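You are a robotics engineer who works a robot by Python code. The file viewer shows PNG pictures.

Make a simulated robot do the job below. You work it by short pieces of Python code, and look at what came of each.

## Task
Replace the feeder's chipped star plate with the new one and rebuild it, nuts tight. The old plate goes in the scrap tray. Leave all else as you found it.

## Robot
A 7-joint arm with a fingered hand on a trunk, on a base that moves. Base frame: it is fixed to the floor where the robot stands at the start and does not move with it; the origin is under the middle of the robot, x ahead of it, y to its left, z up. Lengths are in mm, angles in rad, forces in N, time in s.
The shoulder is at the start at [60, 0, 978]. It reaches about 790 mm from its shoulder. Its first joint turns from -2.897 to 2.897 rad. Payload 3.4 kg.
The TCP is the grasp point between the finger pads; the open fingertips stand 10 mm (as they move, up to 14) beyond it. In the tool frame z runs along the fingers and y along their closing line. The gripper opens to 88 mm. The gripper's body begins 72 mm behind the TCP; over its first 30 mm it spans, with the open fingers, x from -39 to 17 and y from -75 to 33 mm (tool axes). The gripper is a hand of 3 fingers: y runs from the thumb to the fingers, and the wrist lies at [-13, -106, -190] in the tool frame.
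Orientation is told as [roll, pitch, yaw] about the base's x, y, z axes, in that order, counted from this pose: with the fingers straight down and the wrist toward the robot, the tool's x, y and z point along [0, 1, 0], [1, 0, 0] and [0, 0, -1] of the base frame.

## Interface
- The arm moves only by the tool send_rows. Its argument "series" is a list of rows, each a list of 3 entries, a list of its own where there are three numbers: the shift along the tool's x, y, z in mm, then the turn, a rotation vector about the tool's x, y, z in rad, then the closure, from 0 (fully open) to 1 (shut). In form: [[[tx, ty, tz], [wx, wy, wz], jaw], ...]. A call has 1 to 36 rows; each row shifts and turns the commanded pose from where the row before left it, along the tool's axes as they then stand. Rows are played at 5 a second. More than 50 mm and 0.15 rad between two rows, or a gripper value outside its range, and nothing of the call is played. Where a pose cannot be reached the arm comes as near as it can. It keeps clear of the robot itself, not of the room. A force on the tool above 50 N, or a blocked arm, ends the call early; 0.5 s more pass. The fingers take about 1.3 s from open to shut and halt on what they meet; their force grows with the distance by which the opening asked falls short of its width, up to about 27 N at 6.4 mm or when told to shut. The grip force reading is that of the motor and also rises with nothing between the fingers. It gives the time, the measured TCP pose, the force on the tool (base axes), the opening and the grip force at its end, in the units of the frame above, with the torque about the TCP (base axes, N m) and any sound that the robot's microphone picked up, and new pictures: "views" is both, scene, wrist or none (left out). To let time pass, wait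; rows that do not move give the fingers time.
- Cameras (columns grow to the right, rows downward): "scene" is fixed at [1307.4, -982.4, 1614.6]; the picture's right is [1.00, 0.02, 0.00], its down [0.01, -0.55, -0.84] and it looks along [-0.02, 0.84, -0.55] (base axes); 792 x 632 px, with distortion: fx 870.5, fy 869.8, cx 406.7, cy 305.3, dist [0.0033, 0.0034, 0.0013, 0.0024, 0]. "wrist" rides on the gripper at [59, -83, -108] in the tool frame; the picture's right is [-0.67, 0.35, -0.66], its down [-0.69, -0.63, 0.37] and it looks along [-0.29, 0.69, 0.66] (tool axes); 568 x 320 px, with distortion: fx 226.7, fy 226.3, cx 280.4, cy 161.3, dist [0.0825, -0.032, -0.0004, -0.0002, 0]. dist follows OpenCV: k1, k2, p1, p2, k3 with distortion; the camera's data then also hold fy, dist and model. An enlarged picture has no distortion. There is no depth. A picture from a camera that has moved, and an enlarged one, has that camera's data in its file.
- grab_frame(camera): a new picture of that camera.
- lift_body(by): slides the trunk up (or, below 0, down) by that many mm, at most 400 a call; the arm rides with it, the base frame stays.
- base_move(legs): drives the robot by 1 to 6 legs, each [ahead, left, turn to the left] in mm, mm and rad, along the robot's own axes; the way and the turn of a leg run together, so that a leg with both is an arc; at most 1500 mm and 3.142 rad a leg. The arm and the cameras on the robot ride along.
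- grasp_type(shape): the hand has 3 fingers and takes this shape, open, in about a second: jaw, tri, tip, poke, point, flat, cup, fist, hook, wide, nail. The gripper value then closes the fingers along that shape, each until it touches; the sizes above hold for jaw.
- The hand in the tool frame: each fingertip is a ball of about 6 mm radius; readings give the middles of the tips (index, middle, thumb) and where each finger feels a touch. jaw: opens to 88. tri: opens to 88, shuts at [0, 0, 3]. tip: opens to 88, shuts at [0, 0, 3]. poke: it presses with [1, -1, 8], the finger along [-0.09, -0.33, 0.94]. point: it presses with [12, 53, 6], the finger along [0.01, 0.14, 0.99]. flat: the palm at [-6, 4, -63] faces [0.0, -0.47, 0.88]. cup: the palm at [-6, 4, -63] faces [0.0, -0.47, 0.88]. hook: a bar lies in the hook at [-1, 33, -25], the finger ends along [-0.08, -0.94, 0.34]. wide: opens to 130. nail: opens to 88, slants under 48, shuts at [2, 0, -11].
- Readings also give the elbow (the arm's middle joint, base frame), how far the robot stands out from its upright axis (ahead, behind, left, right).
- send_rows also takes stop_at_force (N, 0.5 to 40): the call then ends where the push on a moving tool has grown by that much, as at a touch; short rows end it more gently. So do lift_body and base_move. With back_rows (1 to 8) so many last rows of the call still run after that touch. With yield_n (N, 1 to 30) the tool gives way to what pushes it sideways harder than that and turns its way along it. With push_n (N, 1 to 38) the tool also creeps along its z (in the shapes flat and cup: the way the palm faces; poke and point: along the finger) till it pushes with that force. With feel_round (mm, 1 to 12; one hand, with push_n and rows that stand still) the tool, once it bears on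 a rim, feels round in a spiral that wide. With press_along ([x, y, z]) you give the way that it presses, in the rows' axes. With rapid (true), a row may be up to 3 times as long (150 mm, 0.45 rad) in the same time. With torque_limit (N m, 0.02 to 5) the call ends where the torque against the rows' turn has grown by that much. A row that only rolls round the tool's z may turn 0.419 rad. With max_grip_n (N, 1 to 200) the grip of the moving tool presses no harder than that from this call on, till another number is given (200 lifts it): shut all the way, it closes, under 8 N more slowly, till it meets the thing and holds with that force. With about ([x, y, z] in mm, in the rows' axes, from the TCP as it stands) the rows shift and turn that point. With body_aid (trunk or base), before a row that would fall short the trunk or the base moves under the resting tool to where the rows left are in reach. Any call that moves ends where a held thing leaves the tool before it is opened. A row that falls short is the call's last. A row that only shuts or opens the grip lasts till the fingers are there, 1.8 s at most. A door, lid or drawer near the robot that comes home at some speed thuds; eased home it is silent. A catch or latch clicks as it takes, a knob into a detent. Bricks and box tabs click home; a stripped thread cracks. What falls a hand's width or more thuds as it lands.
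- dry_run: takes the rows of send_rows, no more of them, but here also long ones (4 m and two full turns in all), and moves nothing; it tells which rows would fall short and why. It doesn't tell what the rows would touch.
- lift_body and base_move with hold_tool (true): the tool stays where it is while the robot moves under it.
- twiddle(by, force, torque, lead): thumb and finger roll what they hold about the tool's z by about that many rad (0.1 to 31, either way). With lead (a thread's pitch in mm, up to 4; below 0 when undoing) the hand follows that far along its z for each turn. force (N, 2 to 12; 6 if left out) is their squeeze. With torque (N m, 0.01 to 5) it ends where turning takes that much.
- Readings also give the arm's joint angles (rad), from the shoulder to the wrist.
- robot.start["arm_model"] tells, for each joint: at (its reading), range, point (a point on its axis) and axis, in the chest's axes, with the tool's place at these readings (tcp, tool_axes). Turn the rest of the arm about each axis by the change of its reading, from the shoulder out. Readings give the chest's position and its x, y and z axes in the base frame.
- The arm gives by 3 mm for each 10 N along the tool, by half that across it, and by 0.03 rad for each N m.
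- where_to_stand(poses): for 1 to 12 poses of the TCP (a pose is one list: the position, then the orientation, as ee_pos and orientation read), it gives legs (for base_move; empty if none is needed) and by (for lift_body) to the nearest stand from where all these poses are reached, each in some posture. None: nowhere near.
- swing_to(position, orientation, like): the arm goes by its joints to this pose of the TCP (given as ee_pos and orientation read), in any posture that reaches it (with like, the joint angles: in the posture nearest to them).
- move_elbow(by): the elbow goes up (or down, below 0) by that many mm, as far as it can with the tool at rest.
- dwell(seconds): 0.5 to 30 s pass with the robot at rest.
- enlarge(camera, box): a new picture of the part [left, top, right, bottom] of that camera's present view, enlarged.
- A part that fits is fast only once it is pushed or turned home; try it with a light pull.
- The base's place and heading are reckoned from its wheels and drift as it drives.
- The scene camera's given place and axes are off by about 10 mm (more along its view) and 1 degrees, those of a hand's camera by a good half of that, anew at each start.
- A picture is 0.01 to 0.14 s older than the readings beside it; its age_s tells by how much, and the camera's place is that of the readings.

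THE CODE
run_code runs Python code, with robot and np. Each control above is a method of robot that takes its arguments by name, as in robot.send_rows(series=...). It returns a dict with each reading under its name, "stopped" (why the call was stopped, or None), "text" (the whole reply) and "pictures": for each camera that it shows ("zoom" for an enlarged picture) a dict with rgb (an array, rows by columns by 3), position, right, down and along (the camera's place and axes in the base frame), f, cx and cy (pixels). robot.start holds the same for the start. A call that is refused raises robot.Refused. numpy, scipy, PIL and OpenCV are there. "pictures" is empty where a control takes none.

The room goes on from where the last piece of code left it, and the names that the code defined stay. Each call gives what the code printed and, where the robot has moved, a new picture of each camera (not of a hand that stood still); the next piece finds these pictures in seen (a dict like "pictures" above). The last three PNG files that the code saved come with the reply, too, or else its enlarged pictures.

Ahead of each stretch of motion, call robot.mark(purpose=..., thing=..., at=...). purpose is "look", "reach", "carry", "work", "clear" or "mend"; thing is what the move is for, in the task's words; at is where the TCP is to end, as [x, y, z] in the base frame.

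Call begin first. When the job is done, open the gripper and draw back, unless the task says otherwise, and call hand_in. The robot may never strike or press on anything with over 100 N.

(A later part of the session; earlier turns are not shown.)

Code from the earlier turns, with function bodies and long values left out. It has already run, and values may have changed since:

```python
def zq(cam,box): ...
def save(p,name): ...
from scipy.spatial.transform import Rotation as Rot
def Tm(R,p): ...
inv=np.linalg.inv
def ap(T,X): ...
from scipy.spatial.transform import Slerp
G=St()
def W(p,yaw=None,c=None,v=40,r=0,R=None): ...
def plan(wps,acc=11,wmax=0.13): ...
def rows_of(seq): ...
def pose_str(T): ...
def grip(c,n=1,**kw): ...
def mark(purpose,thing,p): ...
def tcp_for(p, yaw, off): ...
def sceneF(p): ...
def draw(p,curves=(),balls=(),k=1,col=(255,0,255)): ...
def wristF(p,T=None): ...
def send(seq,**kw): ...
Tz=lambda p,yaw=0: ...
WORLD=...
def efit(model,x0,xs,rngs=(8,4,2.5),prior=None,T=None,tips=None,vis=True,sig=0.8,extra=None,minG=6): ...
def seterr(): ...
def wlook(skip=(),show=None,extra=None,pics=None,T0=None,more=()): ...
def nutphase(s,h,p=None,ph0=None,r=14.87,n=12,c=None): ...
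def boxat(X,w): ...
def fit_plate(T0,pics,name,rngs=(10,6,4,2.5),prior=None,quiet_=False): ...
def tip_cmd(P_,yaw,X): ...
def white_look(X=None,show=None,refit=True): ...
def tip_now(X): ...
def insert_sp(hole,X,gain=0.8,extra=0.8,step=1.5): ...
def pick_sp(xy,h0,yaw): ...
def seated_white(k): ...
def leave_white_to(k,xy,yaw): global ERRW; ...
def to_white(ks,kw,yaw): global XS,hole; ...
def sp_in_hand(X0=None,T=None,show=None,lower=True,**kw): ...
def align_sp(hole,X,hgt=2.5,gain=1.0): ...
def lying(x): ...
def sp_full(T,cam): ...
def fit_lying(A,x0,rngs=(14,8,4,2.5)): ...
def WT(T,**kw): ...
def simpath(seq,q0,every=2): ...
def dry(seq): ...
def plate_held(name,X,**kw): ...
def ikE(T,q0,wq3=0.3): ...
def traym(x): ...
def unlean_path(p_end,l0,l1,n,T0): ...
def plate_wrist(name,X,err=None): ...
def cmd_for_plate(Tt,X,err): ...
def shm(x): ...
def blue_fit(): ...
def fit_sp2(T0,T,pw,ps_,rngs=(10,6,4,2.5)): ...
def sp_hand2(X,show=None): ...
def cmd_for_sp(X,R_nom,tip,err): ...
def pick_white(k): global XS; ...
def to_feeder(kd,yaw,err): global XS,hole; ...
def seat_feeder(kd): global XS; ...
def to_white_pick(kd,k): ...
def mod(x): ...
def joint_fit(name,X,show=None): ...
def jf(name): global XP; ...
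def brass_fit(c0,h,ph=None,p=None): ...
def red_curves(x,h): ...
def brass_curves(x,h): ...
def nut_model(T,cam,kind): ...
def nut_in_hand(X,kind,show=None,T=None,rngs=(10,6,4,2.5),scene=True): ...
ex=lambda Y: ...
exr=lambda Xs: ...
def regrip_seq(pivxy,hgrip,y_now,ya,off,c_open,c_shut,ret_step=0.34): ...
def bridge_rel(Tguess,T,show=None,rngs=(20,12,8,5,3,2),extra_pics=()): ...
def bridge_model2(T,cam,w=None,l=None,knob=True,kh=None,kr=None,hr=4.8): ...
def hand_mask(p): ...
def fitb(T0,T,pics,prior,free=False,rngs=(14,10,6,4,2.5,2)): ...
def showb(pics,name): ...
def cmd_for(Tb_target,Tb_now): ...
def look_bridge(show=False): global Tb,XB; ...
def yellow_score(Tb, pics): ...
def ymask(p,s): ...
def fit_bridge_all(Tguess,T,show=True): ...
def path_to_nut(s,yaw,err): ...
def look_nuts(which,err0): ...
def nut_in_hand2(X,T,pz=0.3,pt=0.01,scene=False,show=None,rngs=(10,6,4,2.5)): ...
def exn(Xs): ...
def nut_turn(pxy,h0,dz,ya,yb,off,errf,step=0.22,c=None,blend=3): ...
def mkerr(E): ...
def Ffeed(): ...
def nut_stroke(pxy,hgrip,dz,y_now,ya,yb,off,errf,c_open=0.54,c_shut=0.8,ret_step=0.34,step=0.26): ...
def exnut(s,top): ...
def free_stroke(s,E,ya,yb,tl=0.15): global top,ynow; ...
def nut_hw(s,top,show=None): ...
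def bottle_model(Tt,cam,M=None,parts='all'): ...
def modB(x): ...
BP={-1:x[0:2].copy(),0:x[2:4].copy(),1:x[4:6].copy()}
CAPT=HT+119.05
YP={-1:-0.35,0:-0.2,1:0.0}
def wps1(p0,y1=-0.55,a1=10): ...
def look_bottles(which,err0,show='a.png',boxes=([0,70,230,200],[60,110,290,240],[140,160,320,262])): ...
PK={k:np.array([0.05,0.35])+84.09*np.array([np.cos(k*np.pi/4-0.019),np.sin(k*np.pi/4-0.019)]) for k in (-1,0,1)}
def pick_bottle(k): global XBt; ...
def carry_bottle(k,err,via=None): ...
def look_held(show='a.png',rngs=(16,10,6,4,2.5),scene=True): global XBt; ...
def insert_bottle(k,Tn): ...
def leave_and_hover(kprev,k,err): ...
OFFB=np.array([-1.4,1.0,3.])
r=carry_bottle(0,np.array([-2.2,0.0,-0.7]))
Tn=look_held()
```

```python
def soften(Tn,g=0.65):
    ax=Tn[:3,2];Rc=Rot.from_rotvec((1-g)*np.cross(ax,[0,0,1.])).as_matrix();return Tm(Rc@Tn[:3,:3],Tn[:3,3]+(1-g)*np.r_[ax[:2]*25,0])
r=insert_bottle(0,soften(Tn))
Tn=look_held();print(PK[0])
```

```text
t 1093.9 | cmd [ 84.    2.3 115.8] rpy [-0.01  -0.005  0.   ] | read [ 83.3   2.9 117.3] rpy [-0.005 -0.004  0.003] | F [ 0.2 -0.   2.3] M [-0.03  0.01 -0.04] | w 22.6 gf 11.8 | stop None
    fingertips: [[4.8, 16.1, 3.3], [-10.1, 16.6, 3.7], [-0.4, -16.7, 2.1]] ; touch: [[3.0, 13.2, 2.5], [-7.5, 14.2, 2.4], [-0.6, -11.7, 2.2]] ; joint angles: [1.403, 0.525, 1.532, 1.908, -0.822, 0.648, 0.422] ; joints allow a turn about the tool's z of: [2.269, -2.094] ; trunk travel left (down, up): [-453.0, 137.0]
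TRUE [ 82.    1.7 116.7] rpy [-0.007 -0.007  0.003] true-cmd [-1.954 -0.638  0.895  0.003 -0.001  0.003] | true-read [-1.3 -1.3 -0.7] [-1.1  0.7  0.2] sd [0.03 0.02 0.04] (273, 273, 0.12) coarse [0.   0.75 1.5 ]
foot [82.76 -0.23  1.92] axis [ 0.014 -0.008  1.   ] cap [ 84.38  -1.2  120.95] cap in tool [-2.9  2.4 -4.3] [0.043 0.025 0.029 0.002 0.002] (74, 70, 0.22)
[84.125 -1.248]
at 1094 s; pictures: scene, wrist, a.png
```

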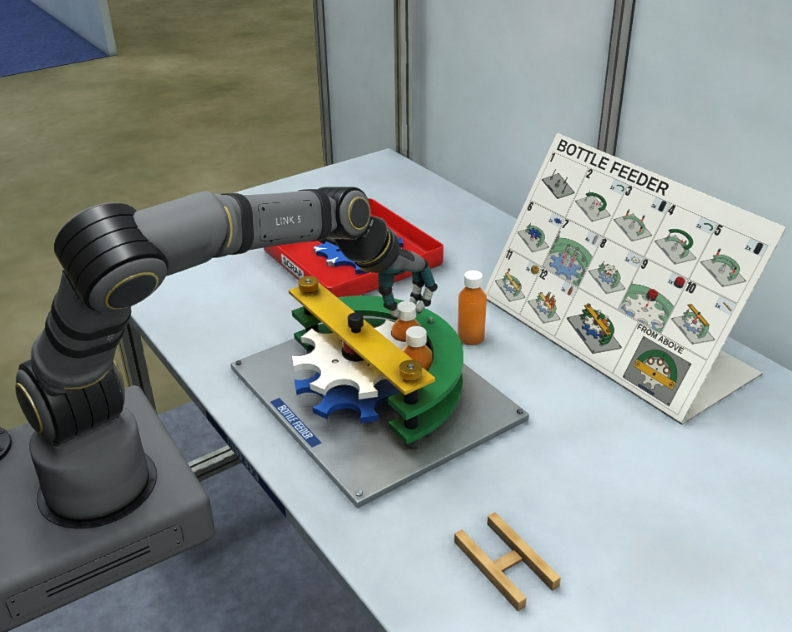

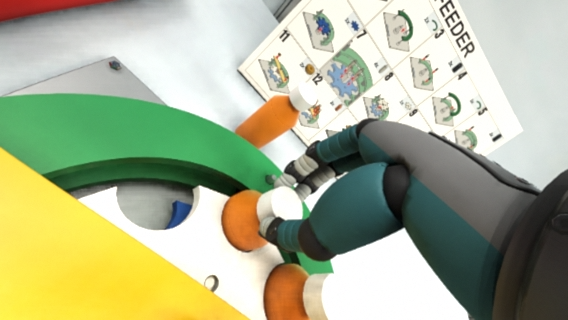

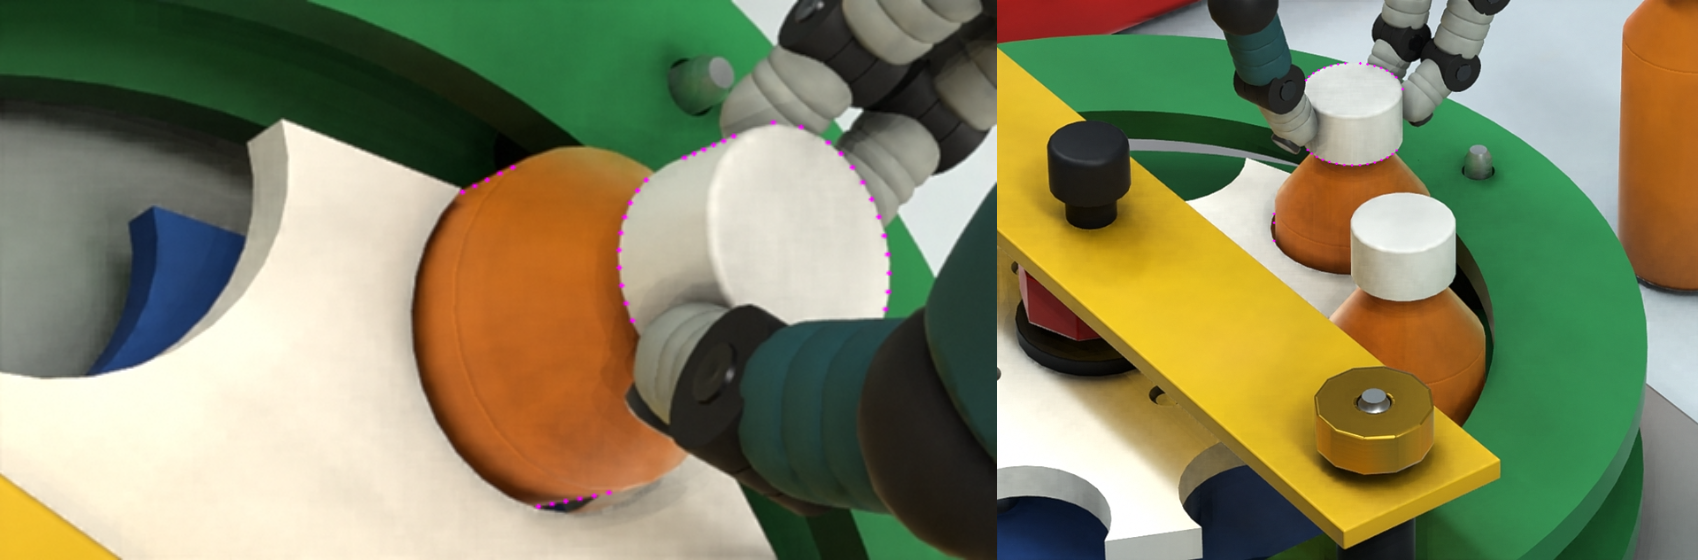

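```python
r=leave_and_hover(0,1,np.array([-4.5,-1.2,-0.2]))
```

```text
t 1095.1 | cmd [ 84.    2.3 115.8] rpy [-0.01  -0.005  0.   ] | read [ 82.9   1.6 116.4] rpy [-0.005 -0.002  0.001] | F [ 0.3  0.3 -0.1] M [-0.02  0.05 -0.03] | w 38.2 gf 0.0 | stop None
    mean force: [-0.16, 0.38, 1.11] ; fingertips: [[5.0, 24.7, 2.8], [-10.0, 24.3, 2.8], [0.1, -25.4, 1.8]] ; joint angles: [1.403, 0.525, 1.531, 1.909, -0.824, 0.648, 0.422] ; joints allow a turn about the tool's z of: [2.269, -2.094] ; trunk travel left (down, up): [-453.0, 137.0]
t 1097.5 | cmd [231.   26.7 125.6] rpy [0. 0. 0.] | read [231.7  25.6 126.2] rpy [ 0.    -0.001  0.002] | F [-0.2  0.7  0.1] M [ 0.01  0.02 -0.03] | w 42.0 gf 0.1 | stop None
    fingertips: [[5.3, 27.2, 3.3], [-8.5, 26.5, 2.9], [0.1, -26.7, 2.2]] ; joint angles: [0.599, 0.916, 1.127, 1.077, -0.998, 0.941, 0.34] ; joints allow a turn about the tool's z of: [1.047, -0.698] ; trunk travel left (down, up): [-453.0, 137.0]
TRUE [227.4  24.1 126. ] rpy [-0.001 -0.003  0.002] true-cmd [-3.633 -2.536  0.39  -0.001 -0.003  0.002] true-read [-4.4 -1.5 -0.2] [0.05 0.07 0.1 ] (189, 169, 0.34)
cap in tool [-0.052  0.079 16.591]
at 1097 s; pictures: scene, wrist, a.png
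```

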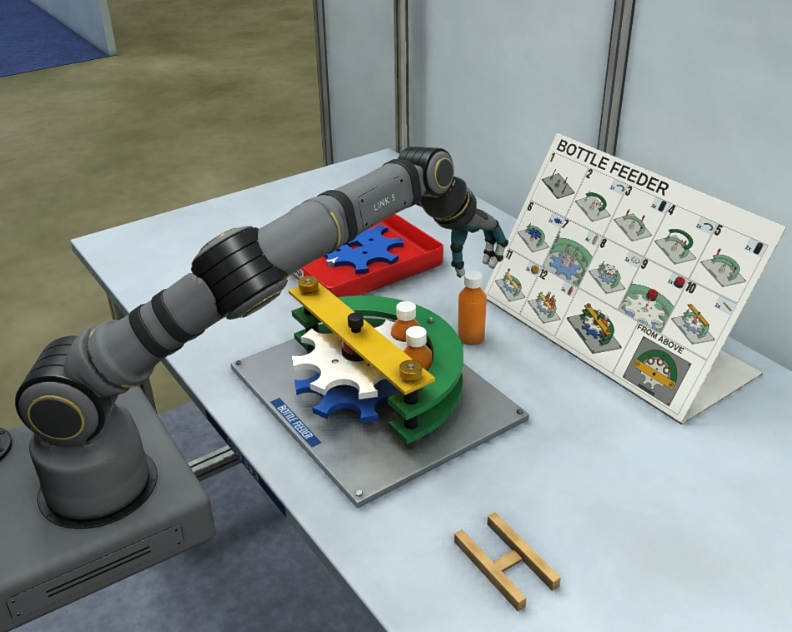

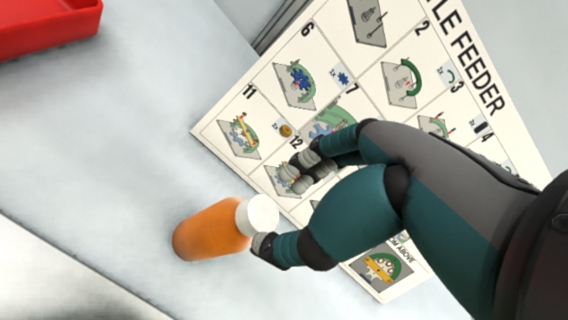

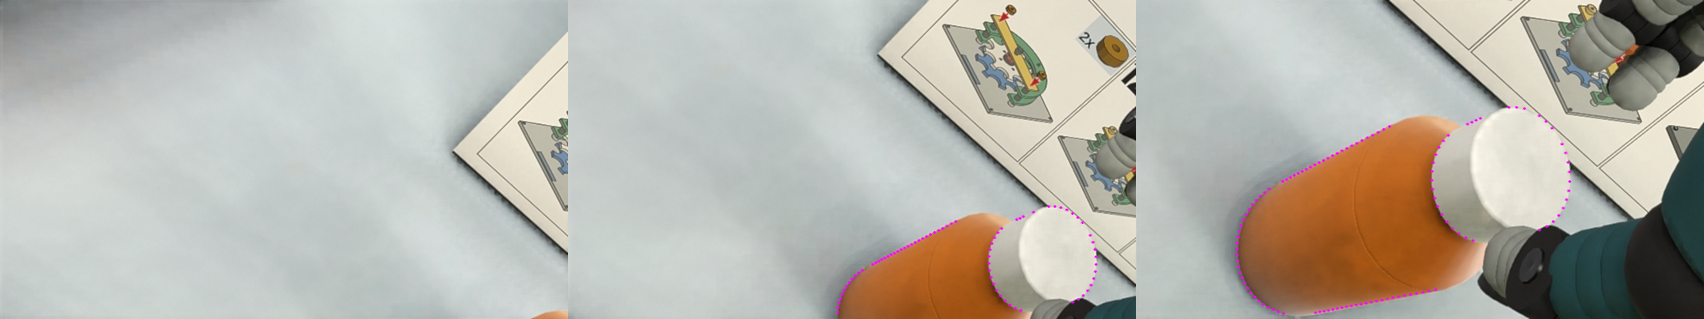

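```python
r=pick_bottle(1)
assert all(t is not None for t in r['touch']) and len(r['touch'])==3, r['touch']
r=carry_bottle(1,np.array([-1.5,-2.0,-1.3]))
G.err=np.array([-1.5,-2.0,-1.3]);Tn=look_held();print(PK[1])
```

```text
t 1098.8 | cmd [230.1  28.  104.8] rpy [0. 0. 0.] | read [230.2  27.5 102.9] rpy [ 0.002 -0.001  0.002] | F [-0.2  1.1  0.3] M [-0.    0.01 -0.01] | w 42.0 gf 0.1 | stop None
    fingertips: [[5.3, 27.2, 3.3], [-8.5, 26.5, 2.9], [0.1, -26.7, 2.2]] ; joint angles: [0.607, 0.92, 1.098, 1.141, -1.014, 0.881, 0.382] ; joints allow a turn about the tool's z of: [1.047, -0.873] ; trunk travel left (down, up): [-453.0, 137.0]
t 1100.0 | cmd [230.1  28.  104.8] rpy [0. 0. 0.] | read [230.1  27.6 102.9] rpy [ 0.    -0.001  0.002] | F [-0.7 -0.6 -0.1] M [-0.02 -0.05  0.01] | w 24.4 gf 7.6 | stop None
    mean force: [-0.15, -0.13, 0.23] ; fingertips: [[5.5, 17.1, 3.5], [-9.0, 17.9, 3.3], [0.4, -16.4, 1.7]] ; touch: [[3.0, 12.7, 3.0], [-7.9, 13.5, 2.4], [-1.0, -10.9, 1.8]] ; joint angles: [0.607, 0.92, 1.098, 1.141, -1.014, 0.88, 0.382] ; joints allow a turn about the tool's z of: [1.047, -0.873] ; trunk travel left (down, up): [-453.0, 137.0]
TRUE [225.9  27.5 103.3] rpy [-0.001 -0.007  0.002] true-cmd [-4.202 -0.455 -1.449 -0.001 -0.007  0.002] true-read [-4.2 -0.   0.4] [0.04 0.06 0.08] (164, 156, 0.25)
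cap top in tool [-3.49  1.6  -6.13] foot [ -3.42   0.8  112.92]
t 1103.3 | cmd [ 59.5  63.  196.2] rpy [0.  0.  0.6] | read [ 58.   60.8 195.7] rpy [ 0.006 -0.006  0.6  ] | F [ 0.3 -0.6 -0.3] M [0.02 0.01 0.01] | w 21.7 gf 12.0 | stop None
    fingertips: [[5.1, 16.7, 3.0], [-8.7, 18.1, 3.9], [0.4, -16.4, 1.7]] ; touch: [[3.6, 13.4, 3.4], [-7.3, 15.4, 2.9], [0.3, -12.4, 2.2]] ; joint angles: [1.372, 0.803, 1.827, 1.717, -0.653, 1.011, -0.19] ; joints allow a turn about the tool's z of: [2.793, -1.396] ; trunk travel left (down, up): [-453.0, 137.0]
TRUE [ 57.   59.6 195.1] rpy [ 0.001 -0.008  0.6  ] true-cmd [-2.523 -3.421 -1.158  0.005 -0.006 -0.   ] | true-read [-1.  -1.2 -0.7] [-1.4 -1.  -1.7] sd [0.05 0.05 0.06] (280, 273, 0.18) coarse [ 0.    0.   -0.75]
foot [56.85 60.9  81.16] axis [ 0.036 -0.026  0.999] cap [ 61.09  57.78 200.09] cap in tool [-3.8  2.4 -5. ] [0.049 0.027 0.038 0.    0.001] (188, 153, 0.39)
[60.63 58.67]
at 1103 s; pictures: scene, wrist, a.png
```

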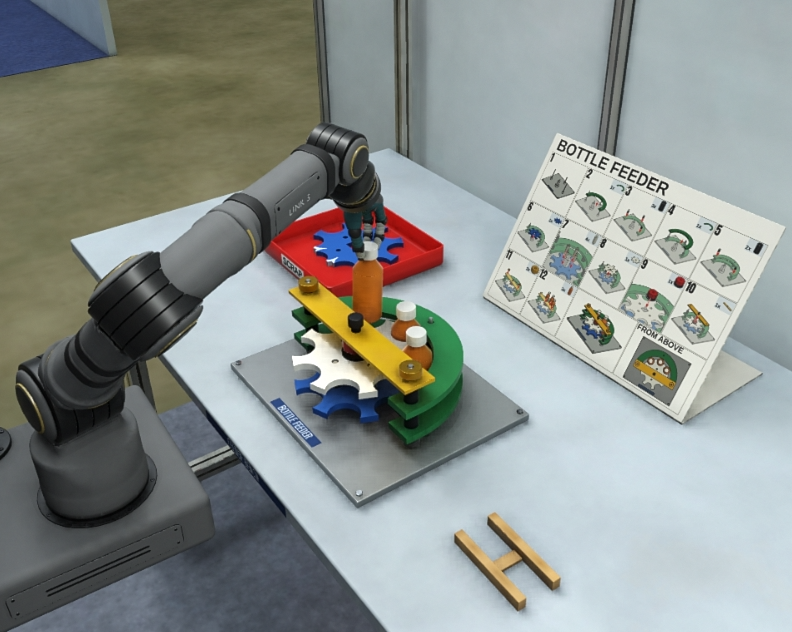

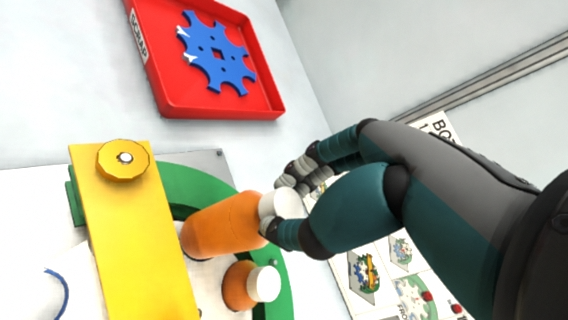

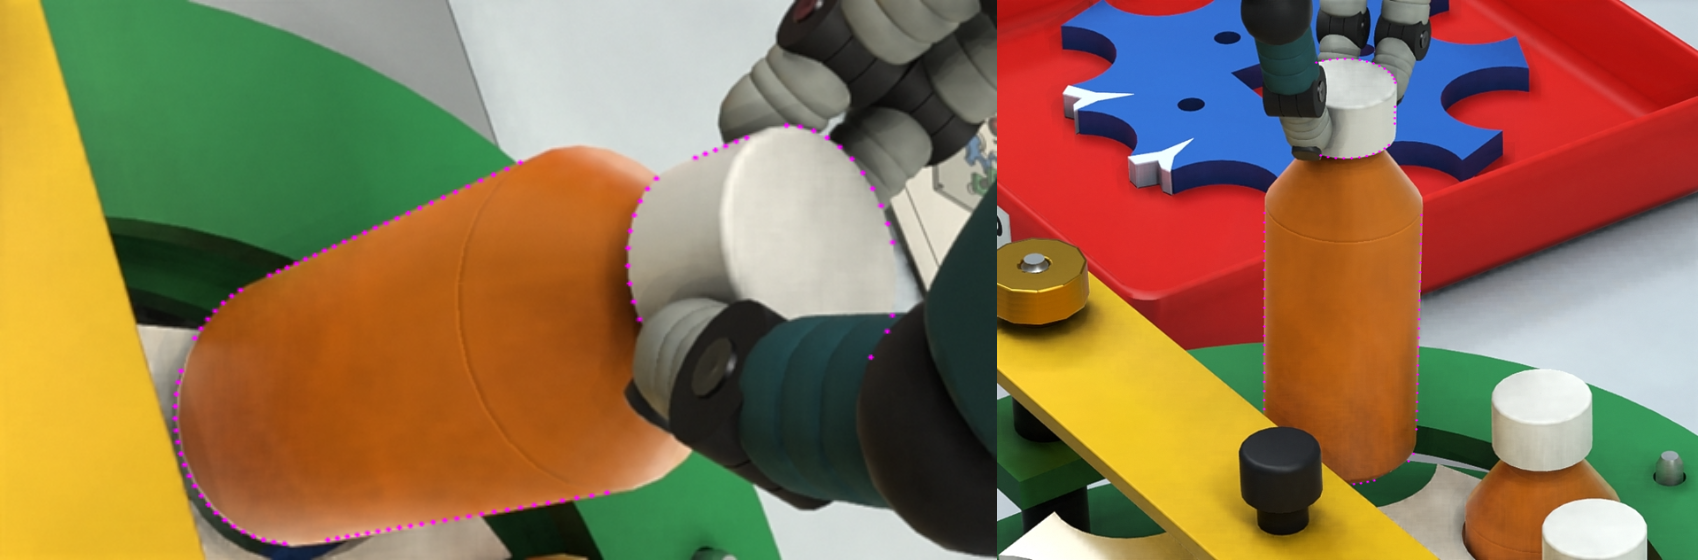

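```python
ax=Tn[:3,2];Rc=Rot.from_rotvec(np.cross(ax,[0,0,1.])).as_matrix()
Tt=Tm(Rc@Tn[:3,:3],[*PK[1],78.5]);C=cmd_for(Tt,Tn);print(pose_str(C));C0=G.cmd.copy()
sl=Slerp([0,1],Rot.from_matrix([C0[:3,:3],C[:3,:3]]))
seq=[(Tm(sl(f).as_matrix(),C0[:3,3]+f*(C[:3,3]-C0[:3,3])),G.c) for f in (.25,.7,1)]
mark('carry','bottle',C[:3,3])
r=send(seq)
Tn=look_held();print(PK[1])
```

```text
[ 59.3  63.8 193.5] rpy [-0.042 -0.015  0.6  ]
t 1104.3 | cmd [ 59.3  63.8 193.5] rpy [-0.042 -0.015  0.6  ] | read [ 58.1  61.6 194.9] rpy [-0.04  -0.021  0.597] | F [-0.3  0.4 -0.9] M [0.   0.02 0.02] | w 21.7 gf 11.8 | stop None
    fingertips: [[5.1, 16.7, 3.0], [-8.7, 18.1, 3.9], [0.4, -16.4, 1.7]] ; touch: [[4.3, 13.1, 2.3], [-7.5, 15.0, 2.8], [0.0, -12.0, 2.4]] ; joint angles: [1.408, 0.787, 1.85, 1.765, -0.677, 0.962, -0.18] ; joints allow a turn about the tool's z of: [2.793, -1.571] ; trunk travel left (down, up): [-453.0, 137.0]
TRUE [ 56.5  61.1 192.8] rpy [-0.044 -0.023  0.599] true-cmd [-2.81  -2.689 -0.715  0.003 -0.008 -0.002] | true-read [-1.6 -0.5 -2.2] [-1.1  0.  -2. ] sd [0.05 0.04 0.06] (267, 263, 0.16) coarse [0.  1.5 0. ]
foot [60.32 59.12 78.95] axis [0.    0.003 1.   ] cap [ 60.37  59.44 198.  ] cap in tool [-3.8  2.4 -5. ] [0.05  0.028 0.038 0.    0.001] (192, 158, 0.42)
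[60.63 58.67]
at 1104 s; pictures: scene, wrist, a.png
```

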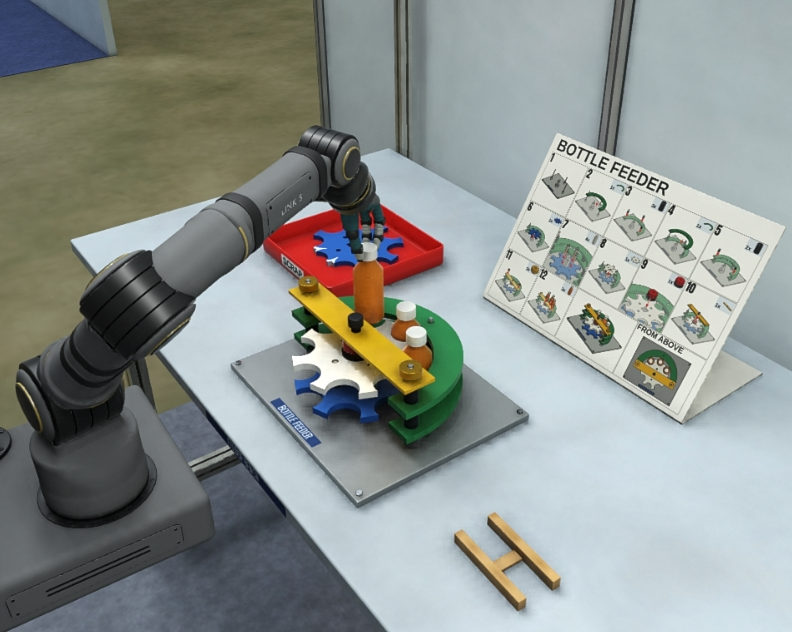

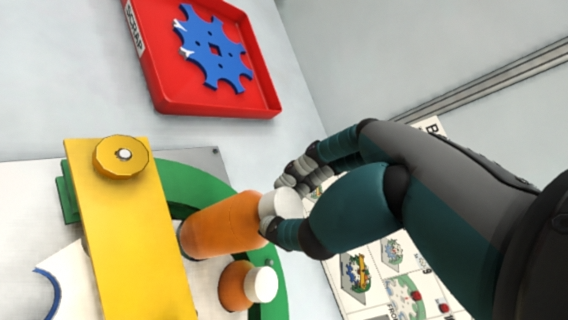

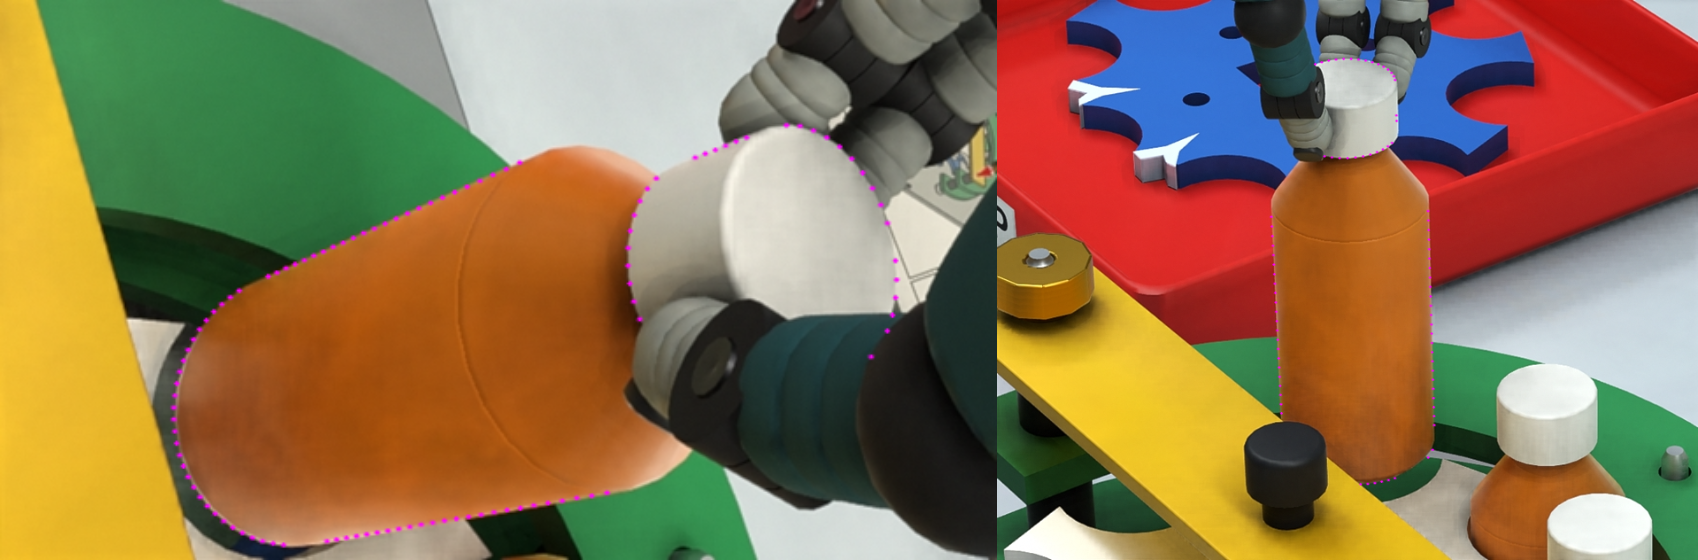

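```python
r=insert_bottle(1,Tn)
Tn=look_held();print(PK[1])
```

```text
t 1110.0 | cmd [ 59.5  63.  117. ] rpy [-0.04  -0.016  0.6  ] | read [ 59.4  62.4 117. ] rpy [-0.04  -0.02   0.597] | F [-0.3  0.6 -0.6] M [-0.    0.01 -0.01] | w 22.2 gf 11.8 | stop stopped in row 25: the force on the tool changed by as much as was asked; the commanded pose now lies on the row's line, as far along as the tool got
    fingertips: [[5.1, 16.7, 3.0], [-9.7, 17.0, 2.8], [0.4, -16.4, 1.7]] ; touch: [[2.8, 13.2, 2.7], [-8.3, 14.6, 3.1], [-0.4, -12.1, 1.9]] ; joint angles: [1.405, 0.81, 1.702, 1.946, -0.756, 0.74, -0.159] ; joints allow a turn about the tool's z of: [3.142, -1.92] ; trunk travel left (down, up): [-454.0, 136.0] ; stopped in row 25: the force on the tool changed by as much as was asked; the commanded pose now lies on the row's line, as far along as the tool got
TRUE [ 57.6  61.3 115.4] rpy [-0.043 -0.023  0.599] true-cmd [-1.944 -1.759 -1.657  0.001 -0.008 -0.002] | true-read [-1.8 -1.1 -1.7] [-1.9  1.1 -0.6] sd [0.03 0.03 0.05] (194, 184, 0.2) coarse [ 0.75  1.5  -0.75]
foot [63.14 59.81  1.77] axis [-0.015 -0.005  1.   ] cap [ 61.3   59.26 120.8 ] cap in tool [-4.   2.1 -5.2] [0.057 0.028 0.043 0.001 0.002] (78, 62, 0.31)
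[60.63 58.67]
at 1110 s; pictures: scene, wrist, a.png
```

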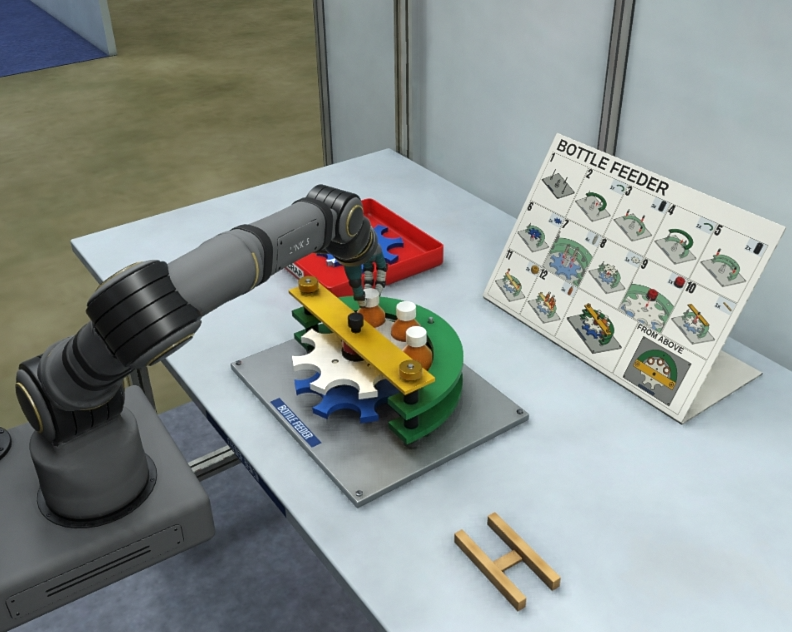

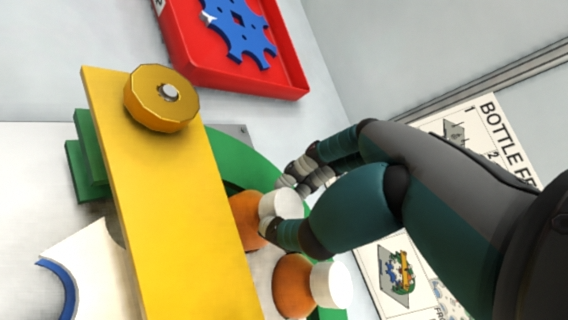

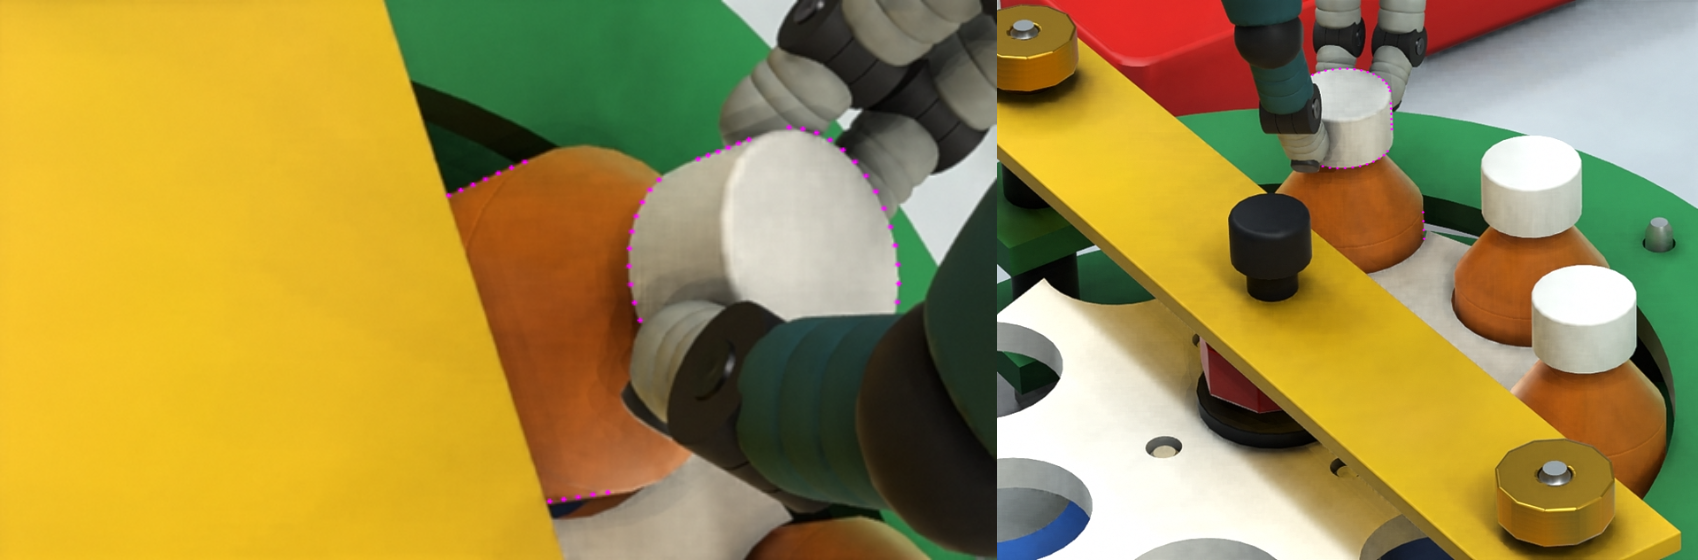

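```python
WORLD['bottles'][1]=np.array([*PK[1],0.1])
p0=G.cmd[:3,3].copy();tgt=np.array([-10,80,280.])
wps=[W(p0+[1.5,1,45],R=G.cmd[:3,:3],c=0.56,r=22),W(tgt,yaw=-0.3,c=0.0,v=40)]
keepc=G.c;G.c=0.58;seq=plan(wps);G.c=keepc
t=robot.dry_run(series=rows_of([(G.cmd.copy(),0.58)]+seq))['text'];print(t);assert t.startswith('every row is in reach')
mark('clear','bottle',tgt)
r=grip(0.58)
r=send(seq+[seq[-1]])
```

```text
every row is in reach
fingertips at the last pose, as now bent (base frame): [[1158.0, 53.0, 1107.0], [1164.0, 39.0, 1107.0], [1129.0, 37.0, 1108.0]]
t 1111.2 | cmd [ 59.5  63.  117. ] rpy [-0.04  -0.016  0.6  ] | read [ 60.3  61.2 114.9] rpy [-0.04  -0.021  0.597] | F [-0.2 -0.2  0.2] M [ 0.02  0.02 -0.01] | w 35.6 gf 0.1 | stop None
    mean force: [0.16, 0.31, 0.21] ; fingertips: [[4.6, 24.3, 3.0], [-9.5, 25.1, 2.3], [-0.5, -24.4, 3.6]] ; joint angles: [1.403, 0.81, 1.7, 1.944, -0.756, 0.74, -0.161] ; joints allow a turn about the tool's z of: [3.142, -1.92] ; trunk travel left (down, up): [-454.0, 136.0]
t 1114.7 | cmd [-10.  80. 280.] rpy [ 0.   0.  -0.3] | read [ -9.5  78.7 279.4] rpy [ 0.006 -0.002 -0.298] | F [-0.5 -0.5  0. ] M [-0.07  0.03  0.  ] | w 85.6 gf 0.1 | stop None
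    fingertips: [[4.6, 48.7, 2.4], [-9.1, 50.7, 4.9], [-0.1, -50.7, 0.9]] ; joint angles: [1.881, 0.482, 2.431, 1.796, -0.784, 1.267, 0.855] ; joints allow a turn about the tool's z of: [1.571, -2.269] ; trunk travel left (down, up): [-454.0, 136.0]
at 1115 s; pictures: scene, wrist
```

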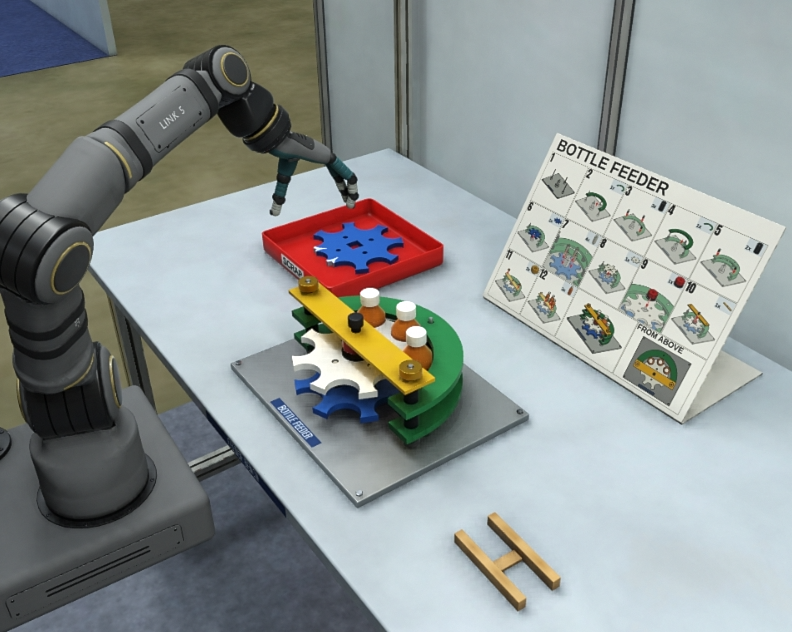

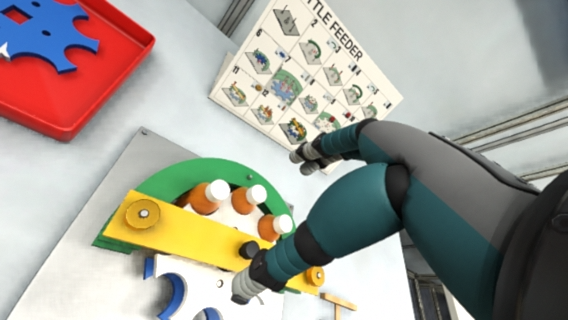

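```python
s=robot.grab_frame(camera='scene')['pictures']['scene']
save(np.hstack([robot.start['pictures']['scene']['rgb'],s['rgb']]),'a.png')
z1=zq('scene',boxat([20,0,60],260));z2=zq('scene',[470,125,792,430]);save(z1['rgb'],'b.png');save(z2['rgb'],'c.png')
print('brass',nutphase(1,129.5),nutphase(-1,129.5))
for k in (-1,0,1):
    p=sceneF(zq('scene',boxat([*PK[k],110],100)))
    mod=lambda x:[(p,bottle_model(Tz([x[0],x[1],x[2]]),p['position'],parts='cap'))]
    x,sd,q=efit(mod,[*PK[k],1.8],[1,1,1],rngs=(10,6,3),vis=False,prior=lambda x:[(x[0]-PK[k][0])/.15,(x[1]-PK[k][1])/.15])
    print('bottle',k,x.round(2),'cap top',round(x[2]+119.05,2),q)
A1=sceneF(zq('scene',boxat([0,0,60],170)))
G.true=Tm(G.cmd[:3,:3],G.cmd[:3,3])
for nm in ('white','new'):
    Tp=fit_plate(WORLD['plates'][nm],[A1],nm,rngs=(6,4,2.5),prior=lambda x:np.r_[x[:2]/.05,x[2]/2,x[3:5]/.0005,x[5]/.05])
sp=[sceneF(zq('scene',boxat([0,110,110],110))),sceneF(zq('scene',boxat([0,-110,110],110)))]
fitb(WORLD['bridge'],G.true,sp,lambda x:np.r_[x[:2]/.3,x[2]/2,x[3:5]/.003,x[5]/.02],rngs=(6,4,2.5,2));
```

```text
brass (array([129.457,   0.051,   0.075,  -0.034]), (52, 46, 0.23)) (array([129.407,   0.253,   0.058,  -0.025]), (45, 41, 0.31))
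bottle -1 [ 58.43 -60.27   1.72] cap top 120.77 (48, 48, 0.17)
bottle 0 [83.75 -0.97  2.06] cap top 121.11 (48, 47, 0.2)
bottle 1 [61.44 58.17  2.82] cap top 121.87 (48, 43, 0.27)
white [-0.   0.5 75.6] rpy [ 0.   -0.   -0.02] [0.03  0.045 0.043 0.    0.    0.   ] (119, 119, 0.16)
new [-0.   0.3 34.1] rpy [ 0.     0.    -0.018] [0.042 0.048 0.057 0.    0.    0.001] (57, 56, 0.07)
bridge [ -0.3  -0.3 113.1] rpy [ 0.002 -0.008  0.004] [0.14  0.233 0.189 0.    0.001 0.   ] (140, 140, 0.18)
at 1115 s; pictures: a.png, b.png, c.png
```

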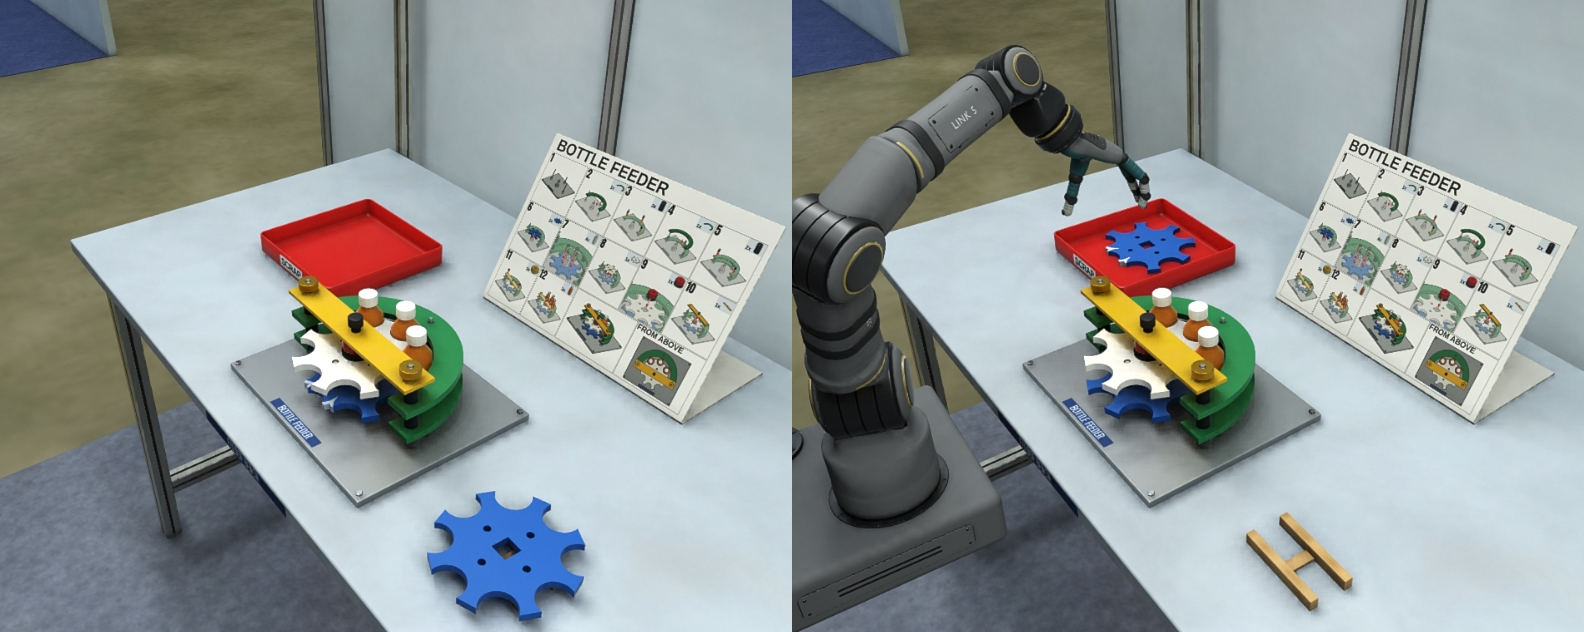

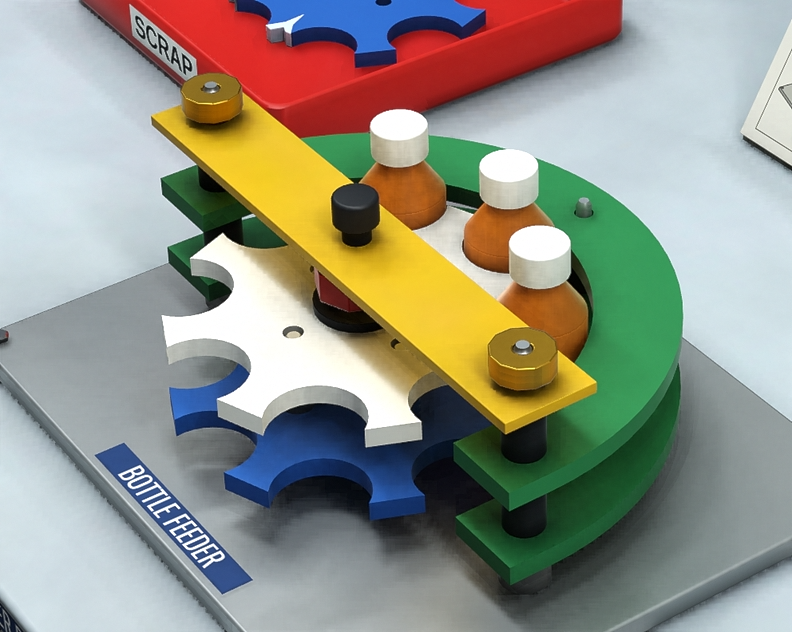

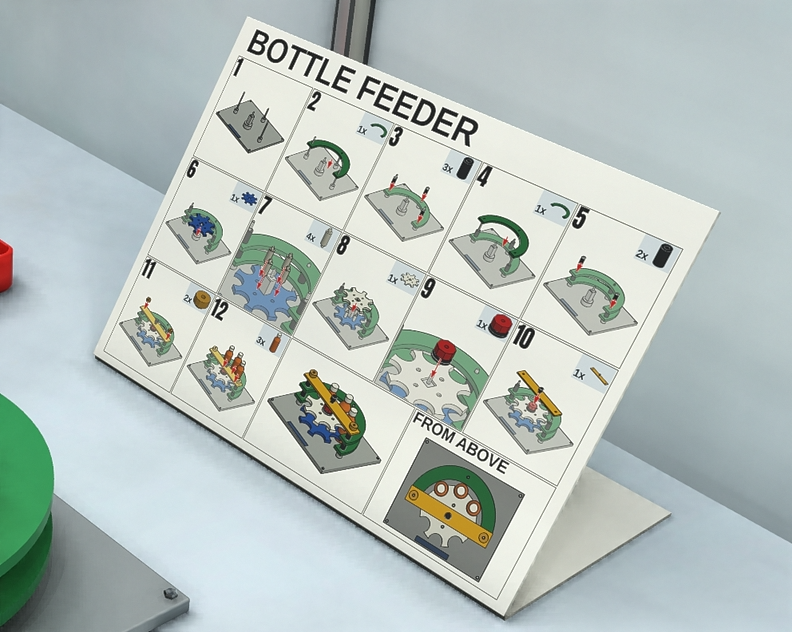

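```python
G.err=np.array([-1,-1.5,-0.5]);wlook(skip=('old',))
pw=wristF(zq('wrist',[170,160,310,250]),G.true);out=[]
for k in (-1,0,1):
    p=sceneF(zq('scene',boxat([*PK[k],110],100)))
    mod=lambda x:[(pp,bottle_model(Tz([x[0],x[1],x[2]]),pp['position'],parts='cap')) for pp in (p,pw)]
    x,sd,q=efit(mod,[*PK[k],1.8],[1,1,1],rngs=(8,5,3),vis=False)
    print('bottle',k,x.round(2),'pocket',PK[k].round(2),'cap top',round(x[2]+119.05,2),sd.round(2),q);out+=mod(x)[1][1]
save(draw(pw,out),'a.png')
save(zq('scene',boxat([225,365,0],300))['rgb'],'b.png')
```

```text
TRUE [-11.4  77.9 277. ] rpy [ 0.003 -0.006 -0.295] true-cmd [-1.416 -2.061 -2.978  0.001 -0.007  0.005] | true-read [-2.  -0.8 -2.4] [-1.9  0.8 -2.5] sd [0.09 0.06 0.09] (548, 512, 0.2) coarse [-1.5   0.75 -1.5 ]
bottle -1 [ 58.36 -60.36   1.8 ] pocket [ 58.37 -60.23] cap top 120.85 [0.03 0.03 0.03] (96, 96, 0.13)
bottle 0 [83.92 -0.69  1.84] pocket [84.12 -1.25] cap top 120.89 [0.03 0.04 0.03] (96, 96, 0.16)
bottle 1 [62.37 59.52  1.77] pocket [60.63 58.67] cap top 120.82 [0.04 0.04 0.03] (95, 91, 0.23)
at 1115 s; pictures: a.png, b.png
```

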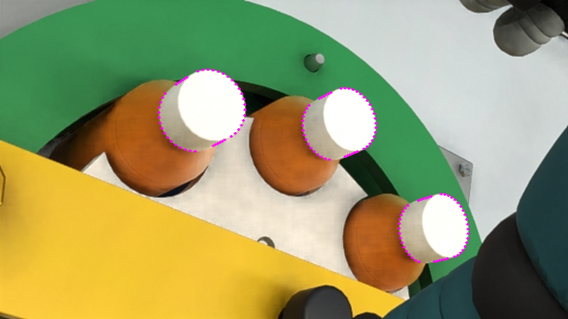

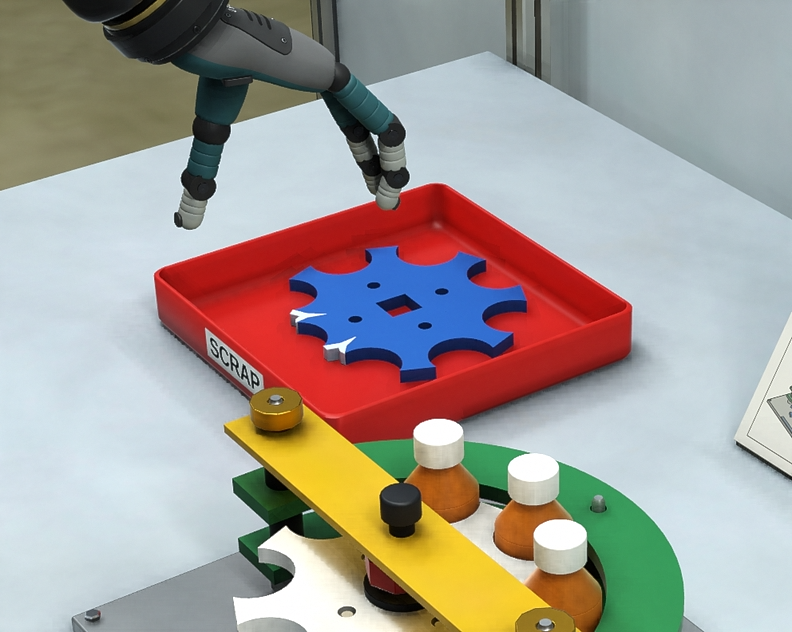

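Request:
hand_in()

```text
Handed in.
```

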